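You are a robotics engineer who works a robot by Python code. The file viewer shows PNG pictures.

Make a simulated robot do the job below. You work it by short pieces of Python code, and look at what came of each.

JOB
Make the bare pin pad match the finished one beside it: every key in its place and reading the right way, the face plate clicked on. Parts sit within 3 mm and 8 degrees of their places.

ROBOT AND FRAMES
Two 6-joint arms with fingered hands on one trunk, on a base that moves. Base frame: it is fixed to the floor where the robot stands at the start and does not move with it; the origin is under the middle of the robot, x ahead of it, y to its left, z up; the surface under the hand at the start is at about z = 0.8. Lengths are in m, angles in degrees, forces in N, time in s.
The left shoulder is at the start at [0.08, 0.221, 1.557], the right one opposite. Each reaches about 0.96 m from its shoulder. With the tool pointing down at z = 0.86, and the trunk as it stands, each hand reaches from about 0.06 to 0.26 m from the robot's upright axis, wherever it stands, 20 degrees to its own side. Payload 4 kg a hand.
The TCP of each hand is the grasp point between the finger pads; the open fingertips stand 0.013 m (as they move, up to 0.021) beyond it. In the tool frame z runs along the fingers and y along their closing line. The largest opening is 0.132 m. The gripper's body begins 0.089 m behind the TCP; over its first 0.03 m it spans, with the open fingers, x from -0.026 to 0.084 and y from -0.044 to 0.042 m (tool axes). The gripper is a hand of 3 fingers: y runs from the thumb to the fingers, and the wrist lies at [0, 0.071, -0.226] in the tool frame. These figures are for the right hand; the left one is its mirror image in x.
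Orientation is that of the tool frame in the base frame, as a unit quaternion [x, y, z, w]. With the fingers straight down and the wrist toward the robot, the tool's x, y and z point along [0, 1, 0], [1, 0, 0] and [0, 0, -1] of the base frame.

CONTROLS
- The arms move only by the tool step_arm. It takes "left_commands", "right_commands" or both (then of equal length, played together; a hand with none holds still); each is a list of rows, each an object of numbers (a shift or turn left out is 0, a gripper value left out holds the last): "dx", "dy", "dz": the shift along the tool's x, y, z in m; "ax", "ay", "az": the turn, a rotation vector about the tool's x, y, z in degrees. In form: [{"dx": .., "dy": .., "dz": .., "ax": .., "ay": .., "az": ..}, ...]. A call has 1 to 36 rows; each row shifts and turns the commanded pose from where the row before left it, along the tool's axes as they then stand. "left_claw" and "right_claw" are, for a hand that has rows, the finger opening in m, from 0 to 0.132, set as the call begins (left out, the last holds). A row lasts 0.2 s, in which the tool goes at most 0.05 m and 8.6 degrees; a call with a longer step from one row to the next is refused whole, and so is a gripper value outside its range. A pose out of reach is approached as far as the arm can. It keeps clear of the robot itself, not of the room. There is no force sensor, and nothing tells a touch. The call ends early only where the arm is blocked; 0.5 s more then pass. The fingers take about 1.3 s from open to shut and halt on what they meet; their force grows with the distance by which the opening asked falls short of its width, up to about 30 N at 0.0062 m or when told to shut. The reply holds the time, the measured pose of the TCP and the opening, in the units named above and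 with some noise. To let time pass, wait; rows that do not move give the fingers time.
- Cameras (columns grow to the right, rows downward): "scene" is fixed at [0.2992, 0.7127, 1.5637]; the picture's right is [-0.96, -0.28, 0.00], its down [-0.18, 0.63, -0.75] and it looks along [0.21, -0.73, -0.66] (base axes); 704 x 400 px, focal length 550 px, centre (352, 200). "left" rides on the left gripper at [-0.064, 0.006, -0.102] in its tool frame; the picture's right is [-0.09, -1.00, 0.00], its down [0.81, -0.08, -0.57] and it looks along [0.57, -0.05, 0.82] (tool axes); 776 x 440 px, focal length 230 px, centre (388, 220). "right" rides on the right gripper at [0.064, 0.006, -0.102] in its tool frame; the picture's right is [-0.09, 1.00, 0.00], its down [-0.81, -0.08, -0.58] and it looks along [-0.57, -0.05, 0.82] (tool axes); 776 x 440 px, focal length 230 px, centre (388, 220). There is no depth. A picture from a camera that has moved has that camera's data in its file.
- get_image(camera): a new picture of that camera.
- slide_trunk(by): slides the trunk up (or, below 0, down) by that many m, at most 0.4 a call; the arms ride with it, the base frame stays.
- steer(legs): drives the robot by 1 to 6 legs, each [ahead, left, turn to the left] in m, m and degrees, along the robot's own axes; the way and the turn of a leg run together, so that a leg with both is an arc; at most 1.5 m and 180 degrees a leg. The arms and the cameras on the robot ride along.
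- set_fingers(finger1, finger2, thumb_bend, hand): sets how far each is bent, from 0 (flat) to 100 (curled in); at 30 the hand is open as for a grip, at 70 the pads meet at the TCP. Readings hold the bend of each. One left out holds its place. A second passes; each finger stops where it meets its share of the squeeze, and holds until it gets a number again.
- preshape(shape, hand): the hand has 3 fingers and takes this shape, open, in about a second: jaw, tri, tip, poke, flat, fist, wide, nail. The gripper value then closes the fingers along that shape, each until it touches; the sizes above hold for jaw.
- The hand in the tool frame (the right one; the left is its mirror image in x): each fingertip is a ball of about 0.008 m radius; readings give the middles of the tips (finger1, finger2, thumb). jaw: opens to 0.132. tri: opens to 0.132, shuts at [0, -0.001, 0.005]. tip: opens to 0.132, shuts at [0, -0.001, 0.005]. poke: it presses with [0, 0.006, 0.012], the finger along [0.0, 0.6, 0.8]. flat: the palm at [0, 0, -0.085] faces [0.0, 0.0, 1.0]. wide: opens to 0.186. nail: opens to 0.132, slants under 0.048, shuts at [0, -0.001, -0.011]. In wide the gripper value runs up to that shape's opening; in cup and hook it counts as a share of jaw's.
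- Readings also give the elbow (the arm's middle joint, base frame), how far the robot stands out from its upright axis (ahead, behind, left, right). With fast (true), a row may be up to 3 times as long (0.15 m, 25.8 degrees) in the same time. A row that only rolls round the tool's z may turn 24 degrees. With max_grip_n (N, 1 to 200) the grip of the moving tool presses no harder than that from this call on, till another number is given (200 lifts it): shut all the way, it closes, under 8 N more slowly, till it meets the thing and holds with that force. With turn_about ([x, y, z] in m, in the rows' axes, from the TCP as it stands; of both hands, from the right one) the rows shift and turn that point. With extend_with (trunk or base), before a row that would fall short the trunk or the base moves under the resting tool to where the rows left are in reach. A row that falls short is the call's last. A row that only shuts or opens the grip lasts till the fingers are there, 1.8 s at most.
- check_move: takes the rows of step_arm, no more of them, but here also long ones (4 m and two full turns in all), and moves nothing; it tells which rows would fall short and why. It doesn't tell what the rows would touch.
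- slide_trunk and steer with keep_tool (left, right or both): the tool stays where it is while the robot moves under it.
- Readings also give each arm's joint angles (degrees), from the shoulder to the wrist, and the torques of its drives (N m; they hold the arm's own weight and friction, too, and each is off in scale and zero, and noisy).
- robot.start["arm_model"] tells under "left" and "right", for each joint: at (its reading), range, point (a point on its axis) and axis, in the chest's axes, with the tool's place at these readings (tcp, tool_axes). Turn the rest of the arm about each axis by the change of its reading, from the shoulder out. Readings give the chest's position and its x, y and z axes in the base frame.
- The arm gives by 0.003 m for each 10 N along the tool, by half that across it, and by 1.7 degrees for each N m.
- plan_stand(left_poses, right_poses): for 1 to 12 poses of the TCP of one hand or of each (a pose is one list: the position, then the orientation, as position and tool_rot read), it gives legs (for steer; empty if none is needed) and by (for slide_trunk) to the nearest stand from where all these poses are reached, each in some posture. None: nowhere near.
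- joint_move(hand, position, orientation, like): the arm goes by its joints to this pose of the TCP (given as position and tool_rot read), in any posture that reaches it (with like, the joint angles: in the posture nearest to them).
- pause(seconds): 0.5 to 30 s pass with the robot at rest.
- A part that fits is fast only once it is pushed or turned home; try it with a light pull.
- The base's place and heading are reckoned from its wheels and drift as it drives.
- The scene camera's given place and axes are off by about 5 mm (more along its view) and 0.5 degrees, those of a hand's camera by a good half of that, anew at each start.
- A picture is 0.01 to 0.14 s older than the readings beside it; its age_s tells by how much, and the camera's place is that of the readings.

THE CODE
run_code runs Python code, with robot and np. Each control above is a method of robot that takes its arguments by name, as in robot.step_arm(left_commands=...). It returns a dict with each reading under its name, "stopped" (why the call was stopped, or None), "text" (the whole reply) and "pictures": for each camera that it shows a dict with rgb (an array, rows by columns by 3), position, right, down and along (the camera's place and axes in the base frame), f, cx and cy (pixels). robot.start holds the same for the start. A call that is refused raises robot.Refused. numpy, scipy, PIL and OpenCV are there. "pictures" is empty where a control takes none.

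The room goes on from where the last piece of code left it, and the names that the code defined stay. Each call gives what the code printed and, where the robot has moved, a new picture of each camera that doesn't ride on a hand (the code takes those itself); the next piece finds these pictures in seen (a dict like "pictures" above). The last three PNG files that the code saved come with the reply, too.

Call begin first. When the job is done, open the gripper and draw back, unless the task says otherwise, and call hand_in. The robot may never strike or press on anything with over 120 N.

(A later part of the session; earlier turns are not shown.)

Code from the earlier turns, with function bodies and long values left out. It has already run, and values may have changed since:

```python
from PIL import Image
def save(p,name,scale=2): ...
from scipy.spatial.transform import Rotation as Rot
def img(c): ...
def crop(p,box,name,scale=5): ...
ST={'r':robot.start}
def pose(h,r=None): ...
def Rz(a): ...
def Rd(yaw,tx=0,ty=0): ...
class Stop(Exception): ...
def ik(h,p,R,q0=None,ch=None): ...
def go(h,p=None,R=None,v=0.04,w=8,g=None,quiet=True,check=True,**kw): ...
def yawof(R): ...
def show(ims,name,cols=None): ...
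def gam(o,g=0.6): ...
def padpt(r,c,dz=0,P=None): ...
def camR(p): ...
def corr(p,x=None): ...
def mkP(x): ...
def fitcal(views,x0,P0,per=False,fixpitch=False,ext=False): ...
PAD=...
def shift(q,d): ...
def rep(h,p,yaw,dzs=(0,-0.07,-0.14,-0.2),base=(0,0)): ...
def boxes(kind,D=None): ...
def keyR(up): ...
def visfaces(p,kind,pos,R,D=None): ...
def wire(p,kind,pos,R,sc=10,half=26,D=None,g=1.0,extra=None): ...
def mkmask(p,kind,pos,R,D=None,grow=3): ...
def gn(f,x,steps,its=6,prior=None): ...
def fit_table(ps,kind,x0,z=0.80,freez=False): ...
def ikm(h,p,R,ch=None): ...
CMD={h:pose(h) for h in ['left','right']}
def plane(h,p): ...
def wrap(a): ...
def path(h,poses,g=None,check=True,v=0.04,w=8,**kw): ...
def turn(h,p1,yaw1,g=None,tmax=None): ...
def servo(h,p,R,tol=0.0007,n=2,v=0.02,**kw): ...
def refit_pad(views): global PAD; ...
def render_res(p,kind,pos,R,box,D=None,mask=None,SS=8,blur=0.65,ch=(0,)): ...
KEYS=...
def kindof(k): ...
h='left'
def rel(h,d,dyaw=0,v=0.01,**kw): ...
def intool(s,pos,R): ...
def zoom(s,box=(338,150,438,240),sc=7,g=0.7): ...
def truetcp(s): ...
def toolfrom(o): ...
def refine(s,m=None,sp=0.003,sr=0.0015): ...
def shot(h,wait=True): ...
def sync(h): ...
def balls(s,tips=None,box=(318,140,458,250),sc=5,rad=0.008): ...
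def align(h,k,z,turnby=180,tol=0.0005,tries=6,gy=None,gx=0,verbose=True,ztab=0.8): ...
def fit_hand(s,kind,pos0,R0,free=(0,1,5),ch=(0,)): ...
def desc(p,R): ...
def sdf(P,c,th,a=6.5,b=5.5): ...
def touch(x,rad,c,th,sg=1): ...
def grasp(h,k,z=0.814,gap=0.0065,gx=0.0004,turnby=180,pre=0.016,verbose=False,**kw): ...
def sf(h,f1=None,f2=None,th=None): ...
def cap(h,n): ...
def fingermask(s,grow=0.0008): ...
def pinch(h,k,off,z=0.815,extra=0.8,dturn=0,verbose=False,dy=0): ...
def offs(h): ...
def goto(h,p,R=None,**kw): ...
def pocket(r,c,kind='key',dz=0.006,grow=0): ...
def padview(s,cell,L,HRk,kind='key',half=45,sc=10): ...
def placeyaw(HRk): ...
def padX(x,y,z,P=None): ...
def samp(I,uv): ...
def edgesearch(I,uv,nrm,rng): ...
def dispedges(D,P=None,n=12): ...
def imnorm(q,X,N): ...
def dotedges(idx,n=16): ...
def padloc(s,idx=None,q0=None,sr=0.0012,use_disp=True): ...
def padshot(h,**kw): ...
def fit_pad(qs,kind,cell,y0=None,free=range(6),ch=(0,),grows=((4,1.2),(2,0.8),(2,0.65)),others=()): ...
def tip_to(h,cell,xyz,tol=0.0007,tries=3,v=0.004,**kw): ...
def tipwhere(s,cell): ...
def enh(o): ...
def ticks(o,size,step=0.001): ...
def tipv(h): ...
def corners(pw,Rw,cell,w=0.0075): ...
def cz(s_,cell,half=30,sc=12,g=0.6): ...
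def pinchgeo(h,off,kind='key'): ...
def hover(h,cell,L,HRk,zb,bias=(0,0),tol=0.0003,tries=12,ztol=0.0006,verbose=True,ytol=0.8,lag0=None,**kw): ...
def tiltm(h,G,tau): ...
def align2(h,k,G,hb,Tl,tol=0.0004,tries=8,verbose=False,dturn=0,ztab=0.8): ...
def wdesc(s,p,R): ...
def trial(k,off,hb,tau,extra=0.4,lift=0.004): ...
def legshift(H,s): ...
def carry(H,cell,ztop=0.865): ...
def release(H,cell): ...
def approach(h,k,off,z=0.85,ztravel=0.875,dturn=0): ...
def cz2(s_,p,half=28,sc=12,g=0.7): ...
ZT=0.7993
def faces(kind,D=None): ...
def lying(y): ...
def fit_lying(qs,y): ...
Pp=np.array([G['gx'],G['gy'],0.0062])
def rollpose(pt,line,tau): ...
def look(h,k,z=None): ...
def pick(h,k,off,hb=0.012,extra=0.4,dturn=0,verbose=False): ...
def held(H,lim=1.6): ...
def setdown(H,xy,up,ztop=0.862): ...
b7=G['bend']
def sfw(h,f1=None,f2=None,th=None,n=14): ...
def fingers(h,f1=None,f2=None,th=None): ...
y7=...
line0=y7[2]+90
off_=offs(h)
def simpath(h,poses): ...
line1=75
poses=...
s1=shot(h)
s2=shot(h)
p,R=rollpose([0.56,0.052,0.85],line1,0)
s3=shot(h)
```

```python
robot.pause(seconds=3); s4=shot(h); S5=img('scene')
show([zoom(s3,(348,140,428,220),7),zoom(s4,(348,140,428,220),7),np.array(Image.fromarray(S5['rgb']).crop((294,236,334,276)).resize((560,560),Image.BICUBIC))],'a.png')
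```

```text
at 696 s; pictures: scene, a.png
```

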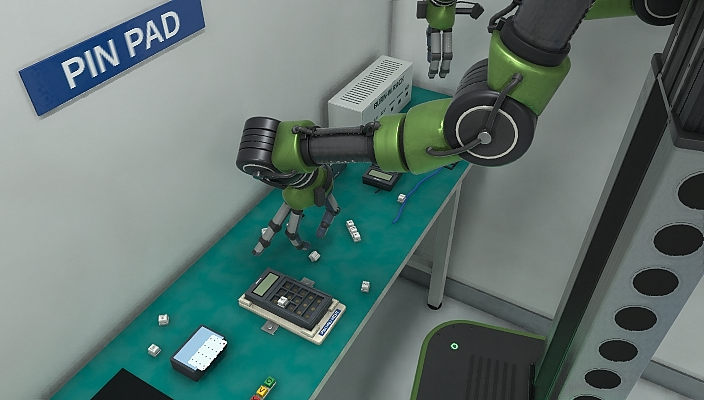

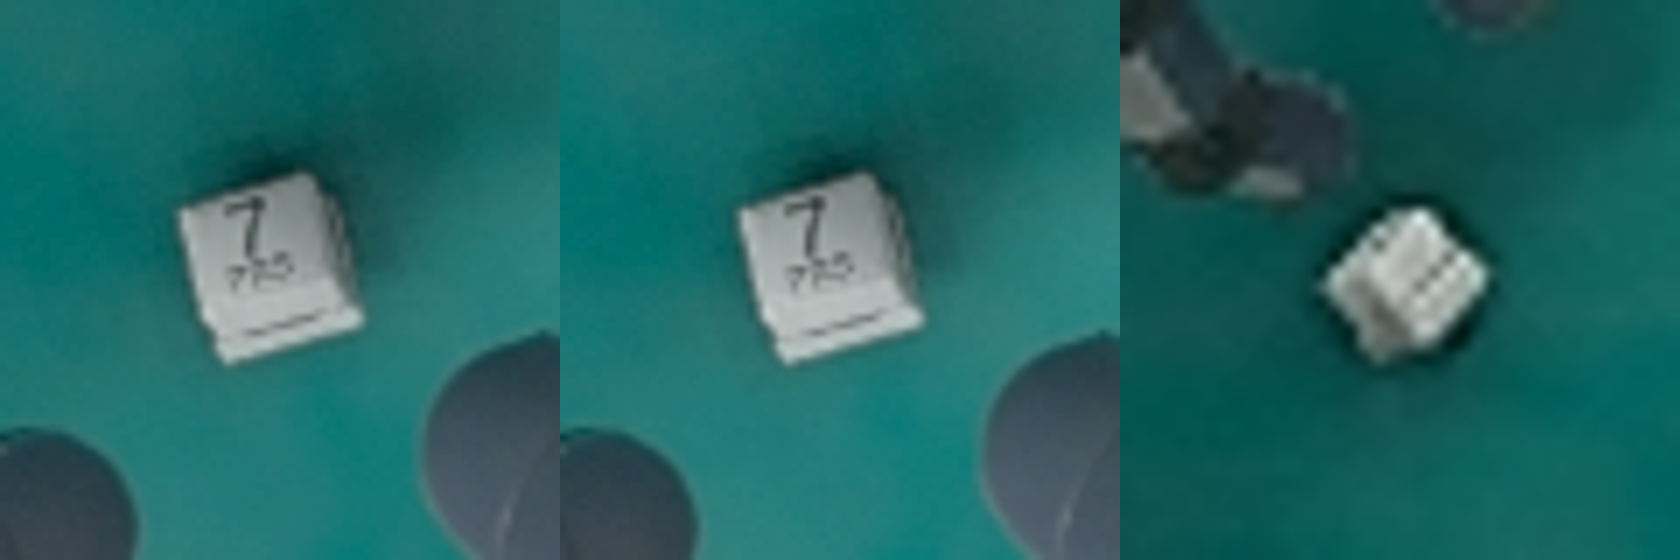

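```python
def onedge(y):
    R=keyR(y[2])@Rot.from_euler('x',-y[3],degrees=True).as_matrix(); return np.array([y[0],y[1],ZT-0.0006])-R@[0,0.0064,0],R
q=corr(s4); y=np.array([0.5605,0.0525,-15,50.])
for grow,blur in [(7,1.6),(4,1.0),(3,0.7)]:
    b_,m=mkmask(q,'key',*onedge(y),grow=grow); y,e=gn(lambda y:render_res(q,'key',*onedge(y),b_,mask=m,blur=blur),y,[2e-4,2e-4,1,1],10)
print(y,e); ims=[wire(q,'key',*onedge(y),half=30,sc=9,g=0.7)]
assert e<12 and 35<y[3]<65
fingers(h,0,67.5,40)
un=Rz(y[2])@[1,0,0.]; tip=np.array([0.012,0.013,0.0062]); s=shot(h)
def tipat(u,z,s): return np.r_[y[:2],z]-un*u-(s['tcp']+s['R']@tip)
d=tipat(-0.018,0.818,s); rel(h,[d[0],d[1],0]); rel(h,[0,0,d[2]],v=0.008); s=shot(h); ims.append(zoom(s,(338,150,428,240),6))
rel(h,tipat(-0.007,0.818,s),v=0.002); s=shot(h); ims.append(zoom(s,(338,150,428,240),6))
rel(h,un*0.004+[0,0,0.025],v=0.008); s=shot(h); ims.append(zoom(s,(338,150,428,240),6)); show(ims,'a.png',2)
```

```text
[  0.5608   0.0528 -15.818   43.2253] 6.0720199040562255
at 706 s; pictures: scene, a.png
```

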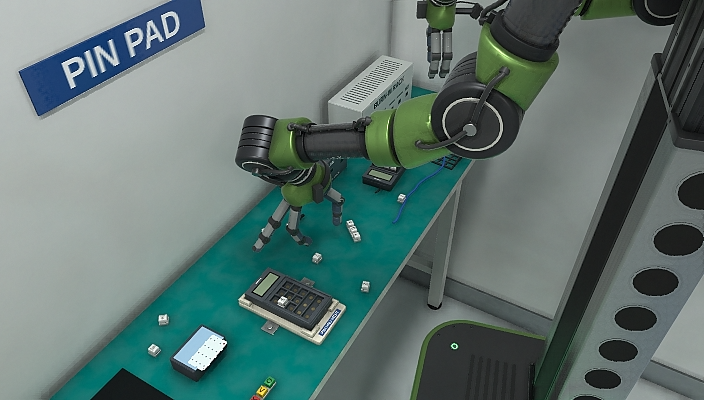

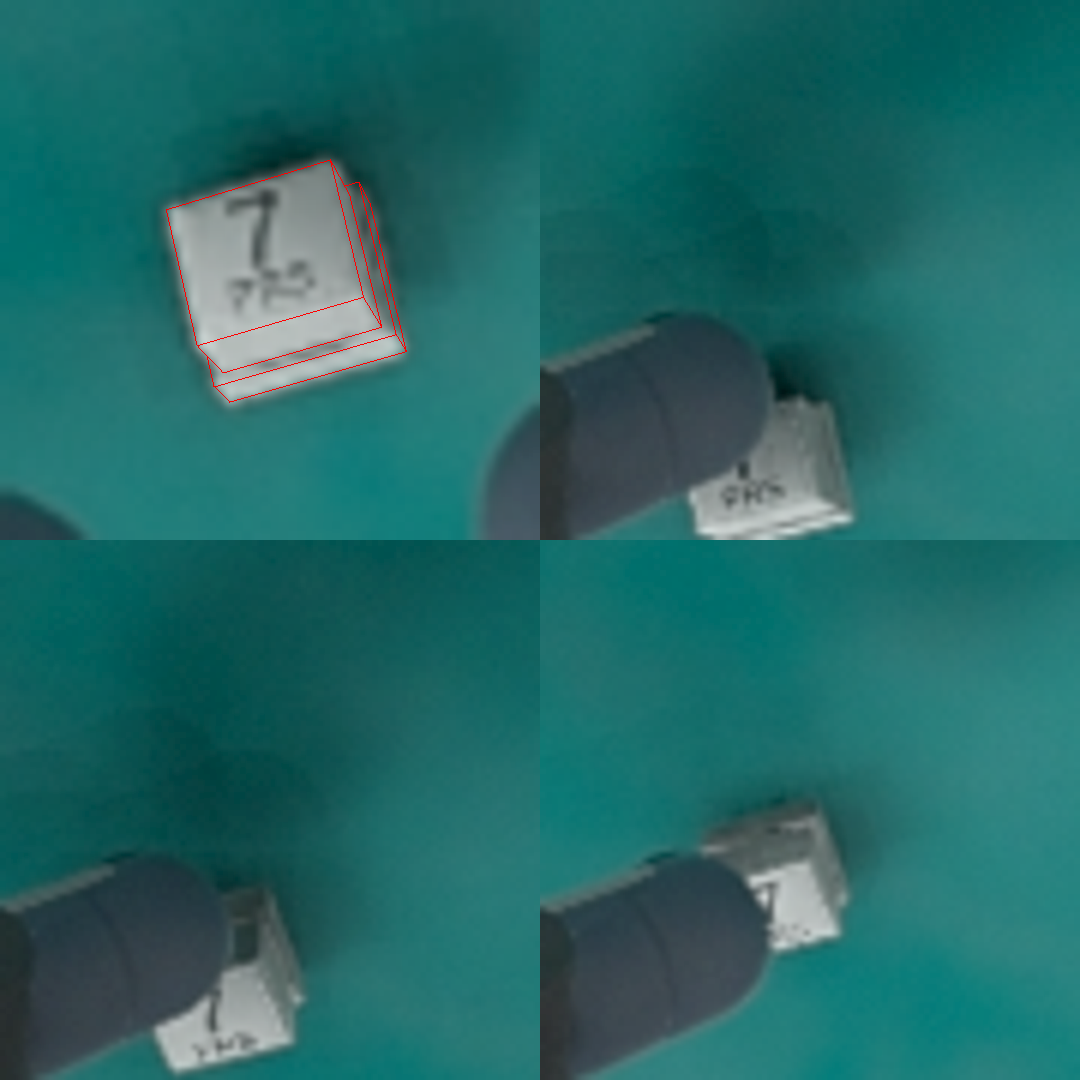

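```python
def carry(H,cell,ztop=0.862):
    h=H['h']; p=CMD[h][0]; go(h,[p[0],p[1],max(p[2],ztop)],v=0.012); held(H)
    yw=placeyaw(H['R']); pt=padpt(*cell)-Rd(yw)@H['p']; pt[2]=ztop
    turn(h,pt,yw); held(H); s=hover(h,cell,H['p'],H['R'],0.015,tol=0.001,ztol=0.0015,verbose=False)
    sh,c=legshift(H,s); print('over',cell,'shift',sh.round(2),round(c,2),'q',s['q']); H['L']=H['p']+np.r_[sh,0]/1000*0.5; H['lag']=s['lag']
    return s
fingers(h,0,64.5,64.5)
KEYS['7']=[y[0]-0.0064*un[0],y[1]-0.0064*un[1],y[2]]
s,im=approach(h,'7',90,z=0.84,ztravel=0.845)
H=pick(h,'7',90,hb=0.0122); assert H['ok']
s=carry(H,(2,0))
s=hover(h,(2,0),H['L'],H['R'],0.0248-H['p'][2],bias=(0.0003,0),lag0=H['lag'],tries=16); print(legshift(H,s),s['ok'])
show([padview(s,(2,0),H['L'],H['R'],sc=7),zoom(s,(345,165,435,255),7)],'a.png',2)
```

```text
found 7 [  0.5542   0.055  -16.3038   0.7993] 5.1 [-5.0, 8.8, 0.0, 62.1, 32.3, -95.3, 51.1]
left at [0.5584 0.05   0.8174] err mm [-1.5 -3.3  1.9] deg [-0.12 -0.32 -0.42] q [-4.8, 10.9, 0.0, 54.8, 32.0, -91.0, 48.1] gap 0.1088
picked 7 pos [ 6.38 -0.29 17.74] up -66.6 lean x -0.3 y -0.1 aligned to [ 0.01 -0.18  0.16] shift [0.11 0.43] 0.99
  held [0.11 0.43] 0.99
  held [0.04 0.43] 0.99
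over (2, 0) shift [-0.02  0.44] 0.98 q [14.1, 9.6, 0.0, 63.7, 24.3, -105.4, 37.3]
  hover right/up/z [ 0.84 -0.72 -9.15] yaw 0 lag 0.4 224 0.17 
  hover right/up/z [-0.06  0.32 -0.41] yaw 0 lag 0.8 207 0.2 
  hover right/up/z [-0.27  0.37  0.17] yaw 0 lag 0.5 206 0.19 
left at [0.5584 0.1823 0.8461] err mm [-0.8 -3.1  0.5] deg [-0.25 -0.03 -0.33] q [14.0, 10.0, 0.0, 61.3, 24.1, -103.7, 36.5] gap 0.1034
  hover right/up/z [-0.27  0.4   0.18] yaw 0 lag 0.4 212 0.21 
  hover right/up/z [ 0.07 -0.48  0.77] yaw 0 lag -0.4 214 0.19 
  hover right/up/z [-0.12 -0.4   0.4 ] yaw 0 lag -0.5 212 0.18 
  hover right/up/z [ 0.77 -0.13 -0.07] yaw 0 lag -0.3 217 0.2 
  hover right/up/z [-0.68 -0.19 -0.67] yaw 0 lag 0.3 217 0.18 
left at [0.5588 0.1823 0.8474] err mm [ 0.1 -3.4  1.4] deg [-0.4  -0.11 -0.33] q [13.9, 10.0, 0.0, 61.5, 24.2, -103.8, 36.7] gap 0.1034
  hover right/up/z [-0.64 -0.21 -0.71] yaw 0 lag 0.8 217 0.2 
  hover right/up/z [ 0.6   0.07 -0.13] yaw 0 lag 0.7 211 0.21 
  hover right/up/z [-0.11  0.98 -0.41] yaw 0 lag 1.1 214 0.2 
  hover right/up/z [ 0.49 -0.42  0.69] yaw 0 lag 0.3 215 0.2 
  hover right/up/z [ 0.26 -0.35  0.31] yaw 0 lag 0.2 216 0.2 
  hover right/up/z [-0.58  0.69 -0.31] yaw 0 lag 0.6 212 0.21 
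  hover right/up/z [-0.24 -0.2   0.27] yaw 0 lag 0.2 219 0.18 
(array([-2.8288,  1.1307]), np.float32(0.89698666)) True
at 739 s; pictures: scene, a.png
```

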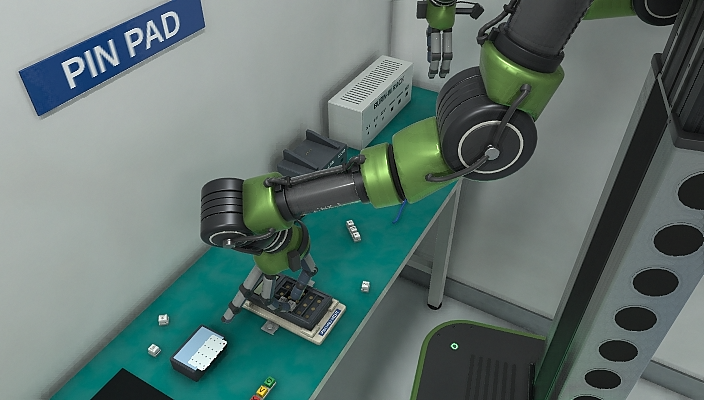

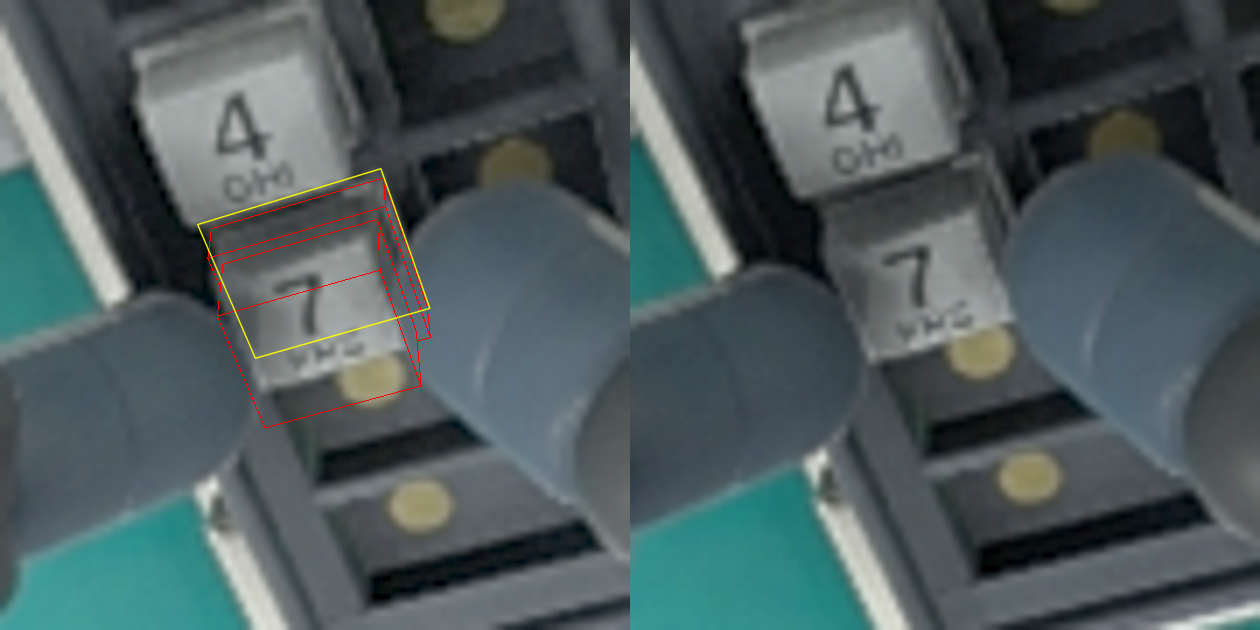

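```python
def fit_pad(qs,kind,cell,y0=None,free=range(6),ch=(0,),grows=((3,1.0),(2,0.7))):
    K=keyR(PAD['head']); free=list(free); z=np.zeros(6) if y0 is None else np.array(y0,float); piv=np.array([0,0,0.010])
    def world(y):
        zz=z.copy(); zz[free]=y; R=Rot.from_rotvec(np.radians(zz[3:])).as_matrix(); return padpt(*cell)+K@(zz[:3]+piv-R@piv),K@R
    y=z[free]; st=np.array([2e-4]*3+[1]*3)[free]
    for grow,blur in grows:
        M=[]
        for q in qs:
            q['ch']=ch; b_,m=mkmask(q,kind,*world(y),grow=grow); M.append((b_,m))
        y,e=gn(lambda y:np.concatenate([render_res(q,kind,*world(y),b_,mask=m,blur=blur) for q,(b_,m) in zip(qs,M)]),y,st,8)
    z[free]=y; return z,e,world(y)
ims,ss=release(H,(2,0)); show(ims,'a.png')
```

```text
seated? right/up/z [-0.22 -0.31  0.3 ] turn [0.  0.  0.4] 11.3
at 743 s; pictures: scene, a.png
```

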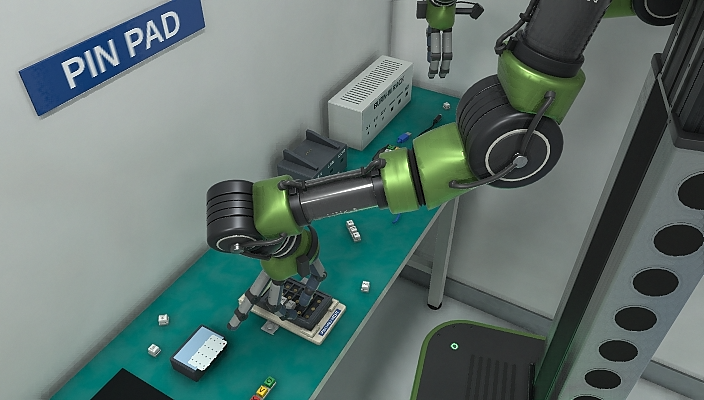

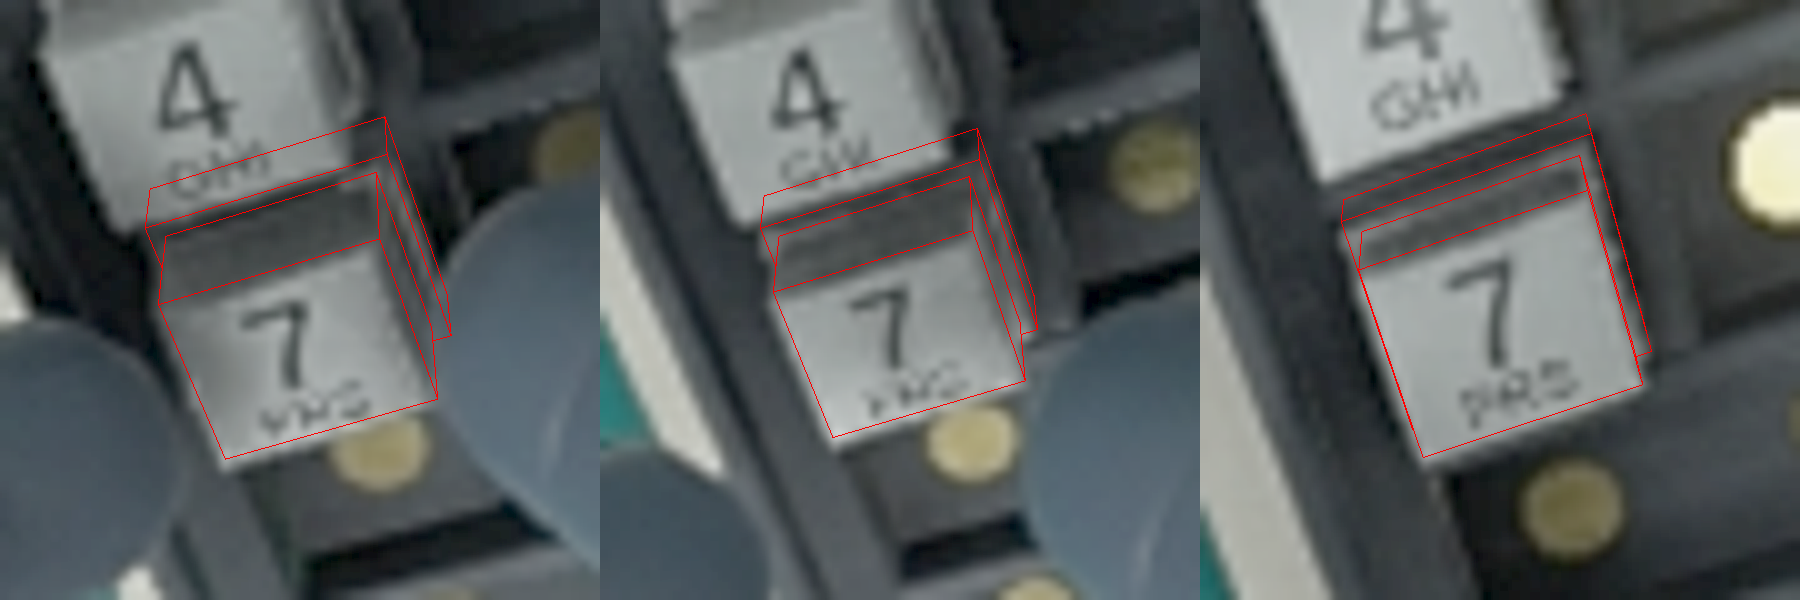

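```python
FILLED={(1,0),(2,0)}
sync('right'); go('right',[0.36,-0.47,1.03],Rd(100))
KEYS['1']=[0.439,-0.156,167]
s,im=approach(h,'1',-90,z=0.845,ztravel=0.865); save(s,'a.png'); show([im],'b.png')
```

```text
Traceback (most recent call last):
  File "code88", line 3, in <module>
    sync('right'); go('right',[0.36,-0.47,1.03],Rd(100))
                   ~~^^^^^^^^^^^^^^^^^^^^^^^^^^^^^^^^^^^
  File "code8", line 9, in go
    if 'every row is in reach' not in c['text']: raise Stop('CHECK '+c['text'])
                                                 ^^^^^^^^^^^^^^^^^^^^^^^^^^^^^^
Stop: CHECK right hand would fall short: row 3, 4 (row 3: the arm would meet the robot's body; short by 0.024 m and 2.0 degrees; no clear posture reaches the last pose from here; it does with the base 0.071 m ahead and 0.071 to the left; it does with the tool turned by [-12.0, 9.0, 0.0] degrees about the base axes; with extend_with the robot looks for a place from which the rows are in reach)
right fingertips at the last pose, as now bent (base frame): [[0.343, -0.44, 1.025], [0.366, -0.436, 1.025], [0.366, -0.504, 1.026]]
at 743 s; pictures: scene
```

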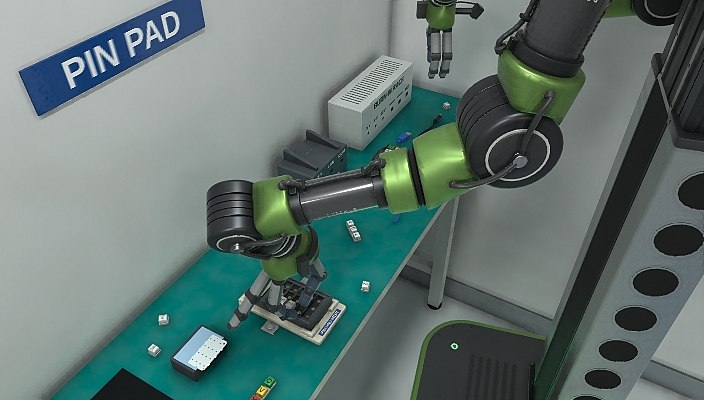

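```python
import inspect
sc_=img('scene'); sl=shot('left'); sr=shot('right')
save(sc_,'a.png'); save(sl,'b.png'); save(sr,'c.png')
print(pose('left')[0],yawof(pose('left')[1]),pose('right')[0],yawof(pose('right')[1]))
print(KEYS)
```

```text
[0.5373 0.2041 0.8643] 51.93328673015439 [ 0.4243 -0.3634  1.0131] 110.03597655096782
{'4': [np.float64(0.5330610121517598), np.float64(0.04594683961964895), np.float64(-17.422101959664552)], '2': [0.4519, 0.0965, 4.2], '7': [np.float64(0.5541632170151993), np.float64(0.05468852670362274), np.float64(-16.288351614084)], '*': [0.5107, -0.0338, 35.3], 'c': [np.float64(0.5471319848190513), np.float64(0.33518895238410285), np.float64(-15.123931387009227)], '8': [0.675, 0.017, -143], '9': [0.757, 0.257, 118], '6': [0.74, 0.313, -99], '1': [0.439, -0.155, 167], '5': [0.3564, -0.476, 44], '3': [0.4027, -0.549, -137]}
at 744 s; pictures: scene, a.png, b.png, c.png
```

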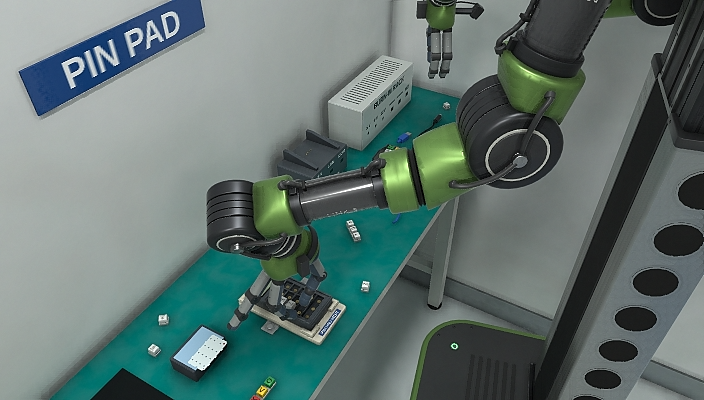

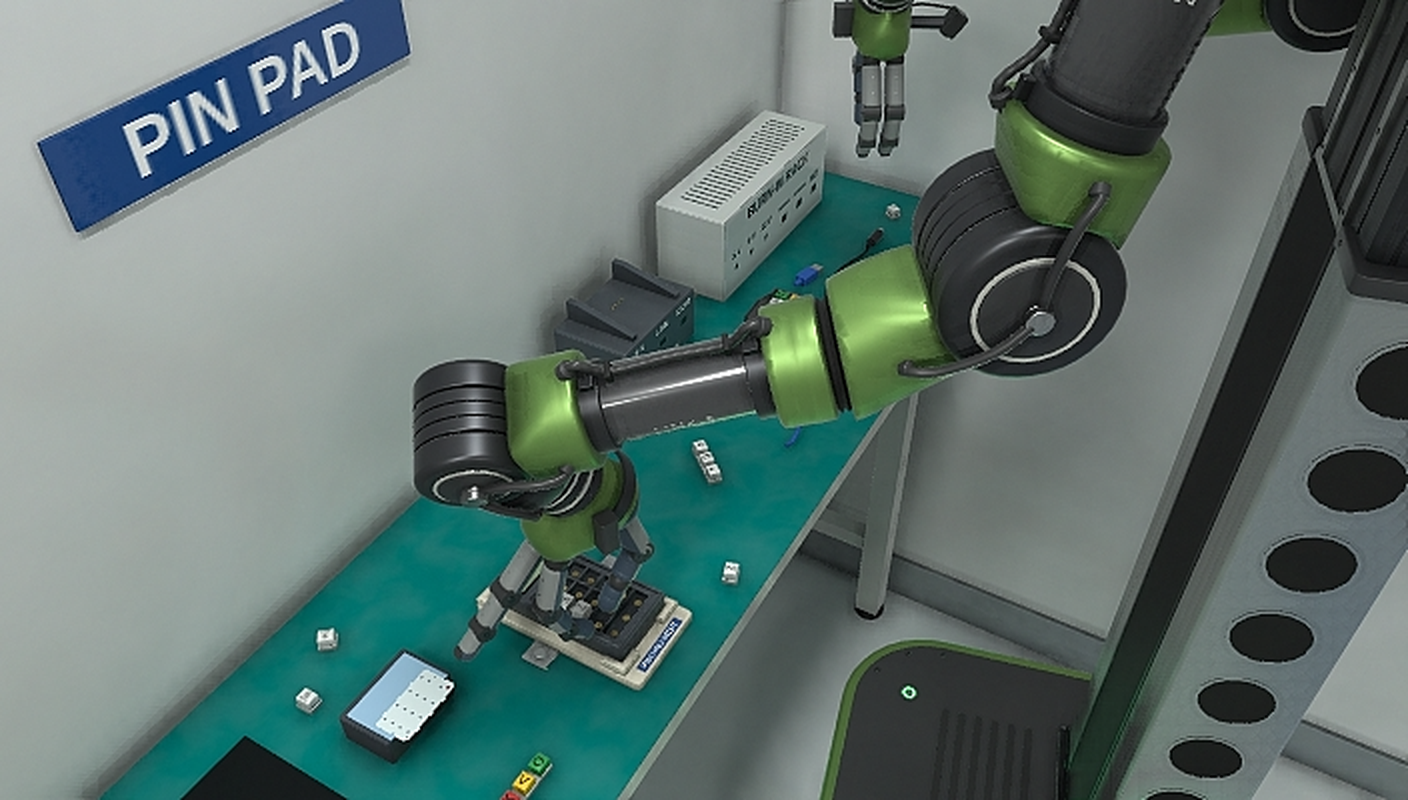

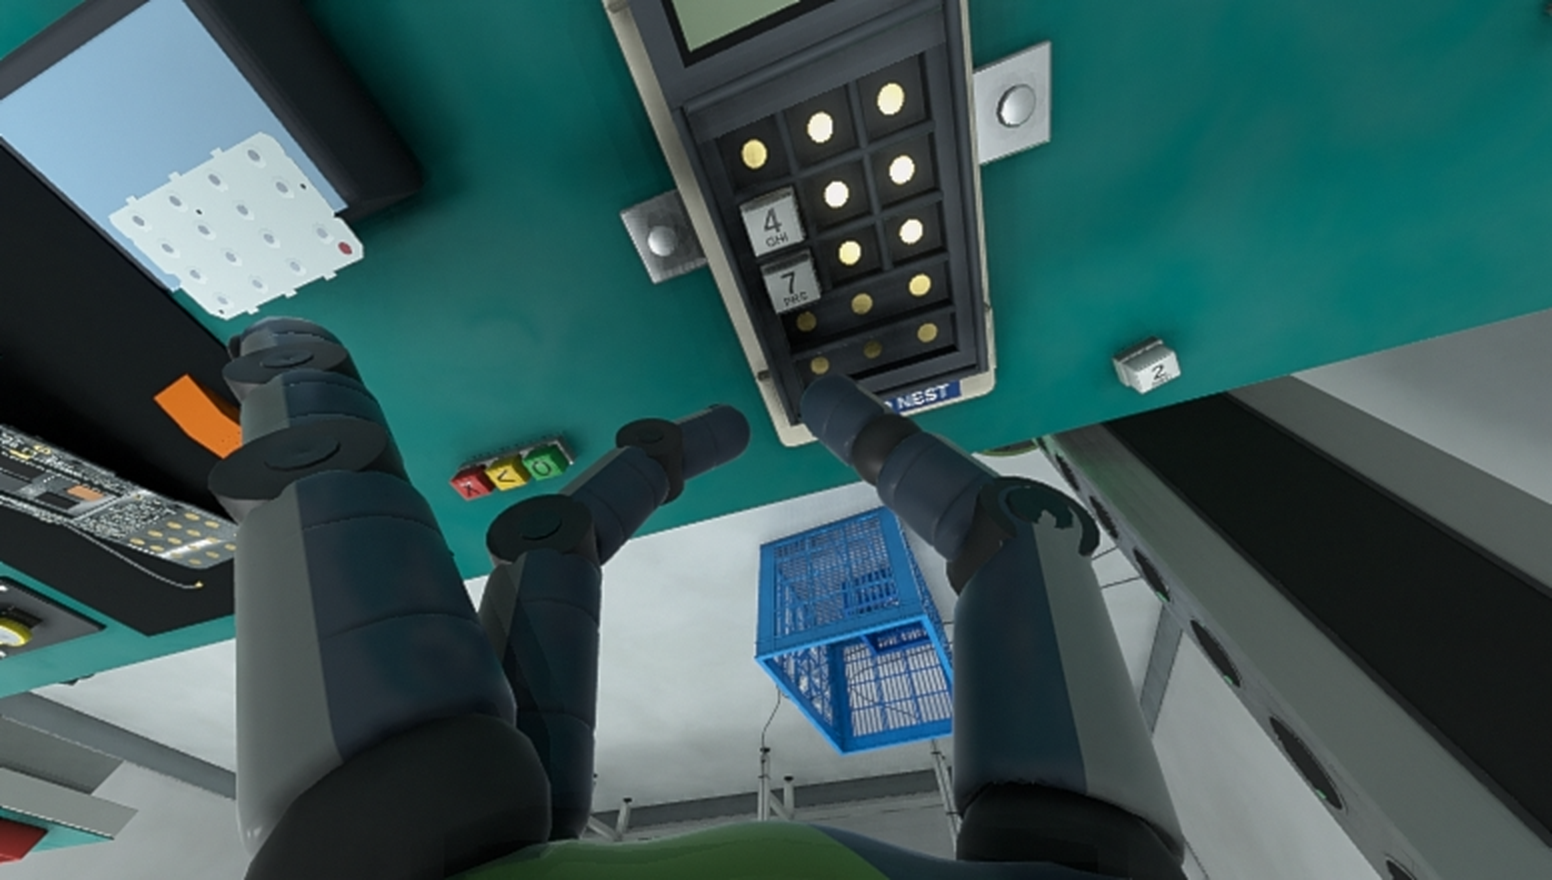

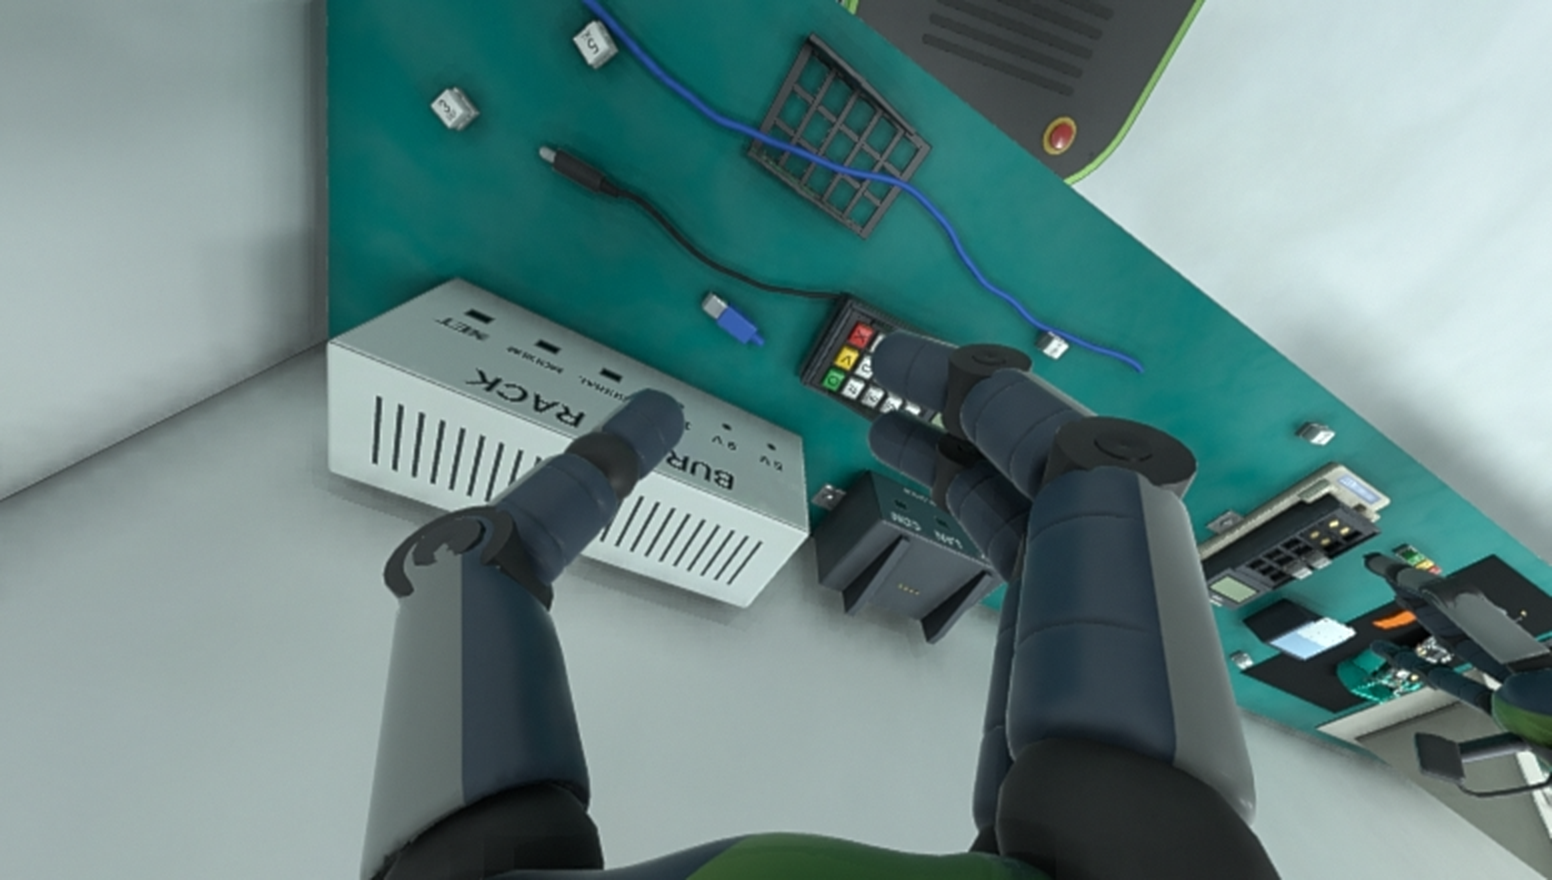

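```python
try:
    go('right',[0.44,-0.44,1.02],v=0.03)
except Stop as e: print(e)
KEYS['1']=[0.439,-0.156,167]
s,im=approach('left','1',-90,z=0.845,ztravel=0.865)
save(s,'a.png'); show([im,zoom(s,(308,120,468,260),4)],'b.png')
```

```text
left at [ 0.4468 -0.1595  0.848 ] err mm [2.5 0.2 3. ] deg [-0.36 -0.   -0.34] q [-39.9, 3.3, 0.0, 70.2, 41.8, -75.4, 81.1] gap 0.1045
found 1 [  0.4386  -0.1545 166.8801   0.7993] 5.5 [-39.9, 3.3, 0.0, 70.2, 41.8, -75.4, 81.1]
at 750 s; pictures: scene, a.png, b.png
```

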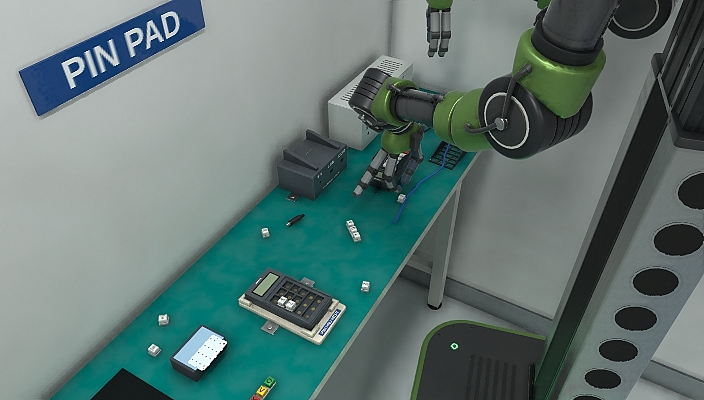

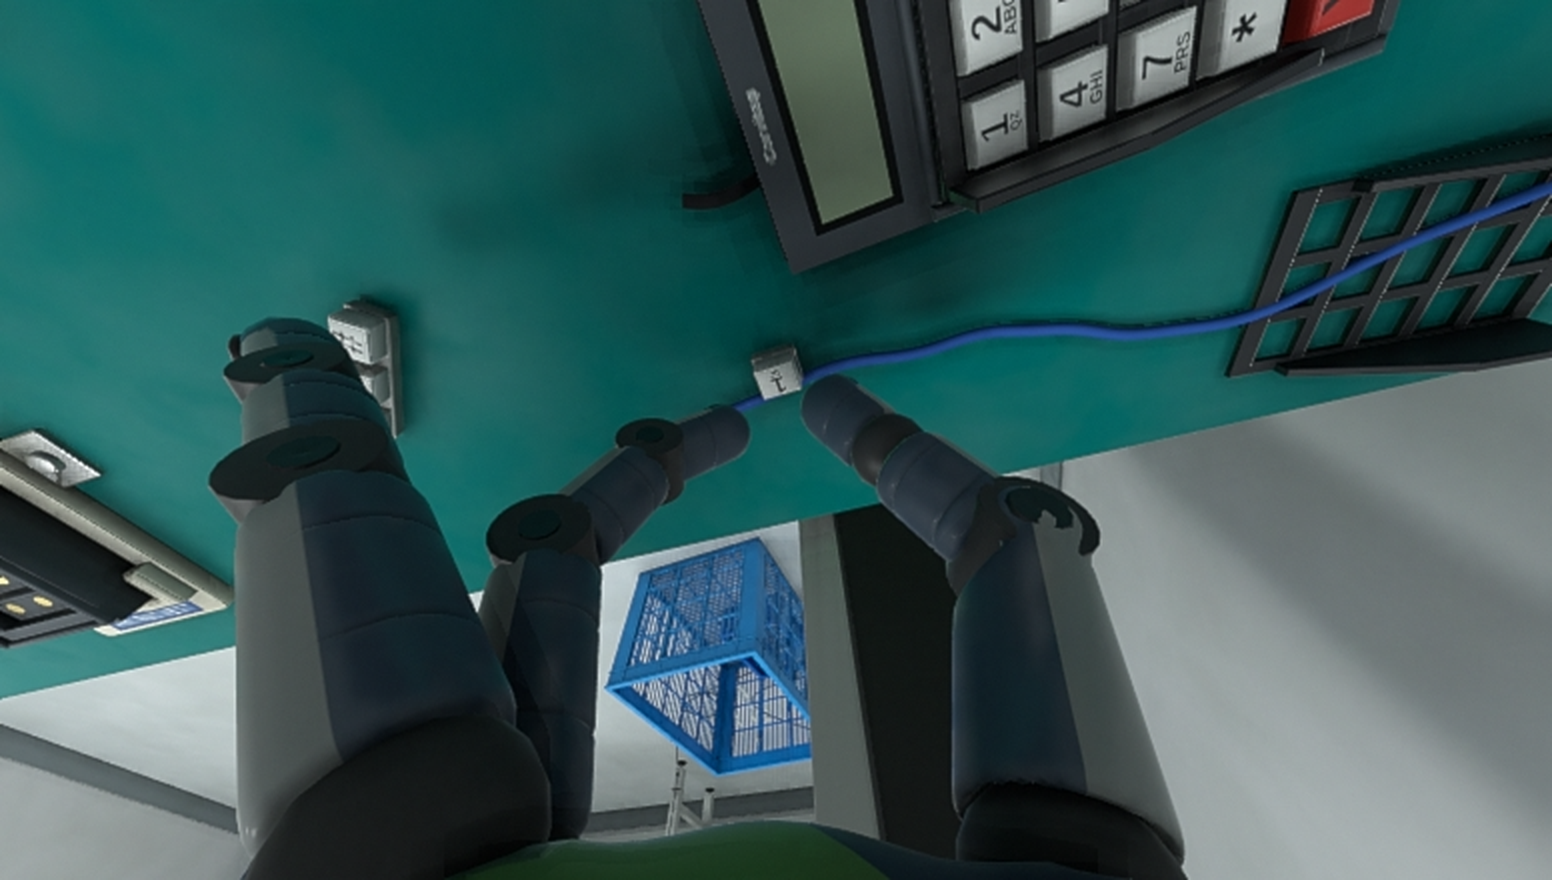

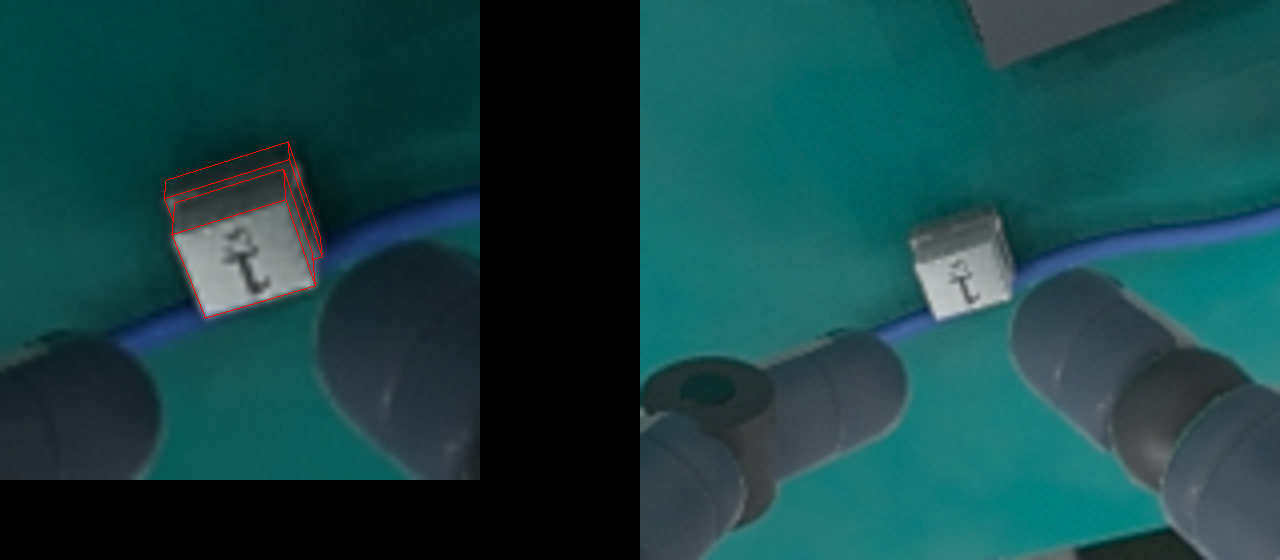

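```python
H=pick('left','1',-90,hb=0.012,extra=0.7)
show([zoom(H['s'],(328,150,448,260),5),zoom(H['s1'],(328,150,448,260),5)],'a.png'); print(H['ok'],H['s1']['tcp'])
```

```text
left at [ 0.4424 -0.1594  0.848 ] err mm [ 1.1 -1.   3. ] deg [-0.25 -0.04 -0.34] q [-40.1, 2.7, 0.0, 70.7, 41.8, -75.2, 81.3] gap 0.1078
left at [ 0.4416 -0.1595  0.8176] err mm [ 0.3 -1.1  3.4] deg [-0.25 -0.04 -0.34] q [-40.2, 5.0, 0.0, 62.4, 43.1, -70.7, 77.1] gap 0.1078
left at [ 0.4427 -0.1595  0.8173] err mm [-0.9 -2.2  3.1] deg [-0.25 -0.04 -0.34] q [-40.0, 5.2, 0.0, 62.2, 43.1, -70.8, 76.9] gap 0.1078
left at [ 0.4434 -0.1599  0.8232] err mm [-0.8 -2.8  3.1] deg [-0.22  0.07 -0.34] q [-40.1, 4.8, 0.0, 63.7, 42.8, -71.6, 77.9] gap 0.1023
picked 1 pos [ 6.36  0.53 17.45] up 113.3 lean x -0.1 y -0.2 aligned to [0.49 0.47 0.25] shift [-0.21  0.56] 0.97
True [ 0.4441 -0.1592  0.8228]
at 764 s; pictures: scene, a.png
```

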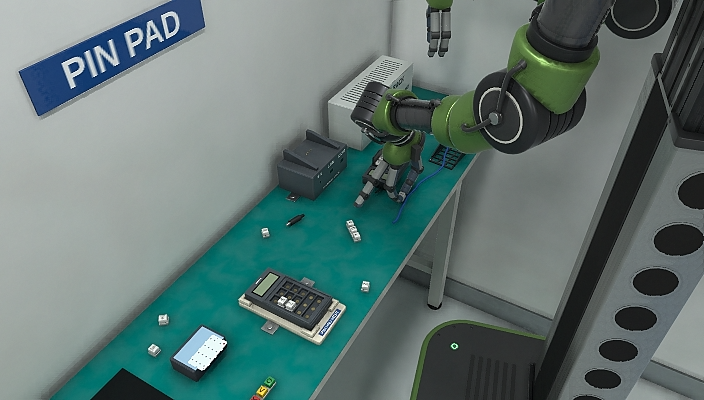

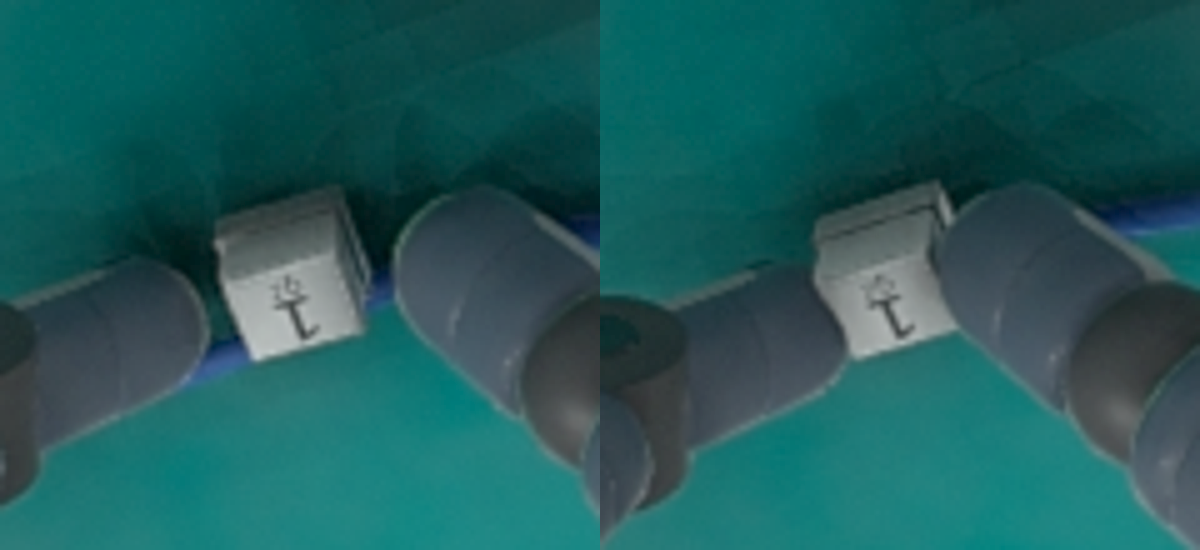

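```python
for zz in (0.83,0.835,0.845):
    print(zz,[round(ikm('left',[0.56,0.04,zz],Rd(yw))[2],1) for yw in range(50,-140,-20)])
p=CMD['left'][0]; go('left',[p[0],p[1],0.845],v=0.01); held(H)
turn('left',[0.56,0.04,0.845],53); held(H)
```

```text
0.83 [np.float64(22.7), np.float64(16.4), np.float64(12.5), np.float64(11.0), np.float64(11.5), np.float64(14.2), np.float64(19.3), np.float64(27.0), np.float64(37.1), np.float64(49.3)]
0.835 [np.float64(21.8), np.float64(15.2), np.float64(11.3), np.float64(9.6), np.float64(10.2), np.float64(13.0), np.float64(18.2), np.float64(26.1), np.float64(36.3), np.float64(48.6)]
0.845 [np.float64(19.9), np.float64(13.1), np.float64(8.9), np.float64(7.1), np.float64(7.7), np.float64(10.7), np.float64(16.3), np.float64(24.4), np.float64(34.8), np.float64(47.2)]
left at [ 0.4437 -0.1611  0.8469] err mm [-0.5 -4.   1.9] deg [-0.25 -0.04 -0.34] q [-40.1, 2.8, 0.0, 70.6, 41.8, -75.3, 81.3] gap 0.1016
  held [-0.21  0.56] 0.96
  held [-0.33  0.63] 0.96
at 768 s; pictures: scene
```

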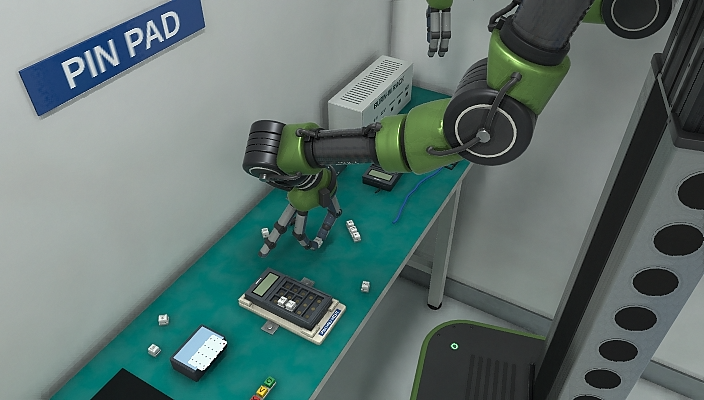

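```python
yw=placeyaw(H['R']); print(yw)
turn('left',[0.56,0.04,0.843],yw,tmax=0); held(H)
s=carry(H,(0,0))
save(s,'a.png'); show([padview(s,(0,0),H['L'],H['R'])],'b.png')
```

```text
-127.5864466416534
  held [-0.33  0.68] 0.96
  held [-0.33  0.68] 0.96
  held [-0.26  0.68] 0.96
over (0, 0) shift [-0.33  0.68] 0.96 q [-2.0, -3.1, 0.0, 78.4, -38.7, -56.0, -109.1]
at 780 s; pictures: scene, a.png, b.png
```

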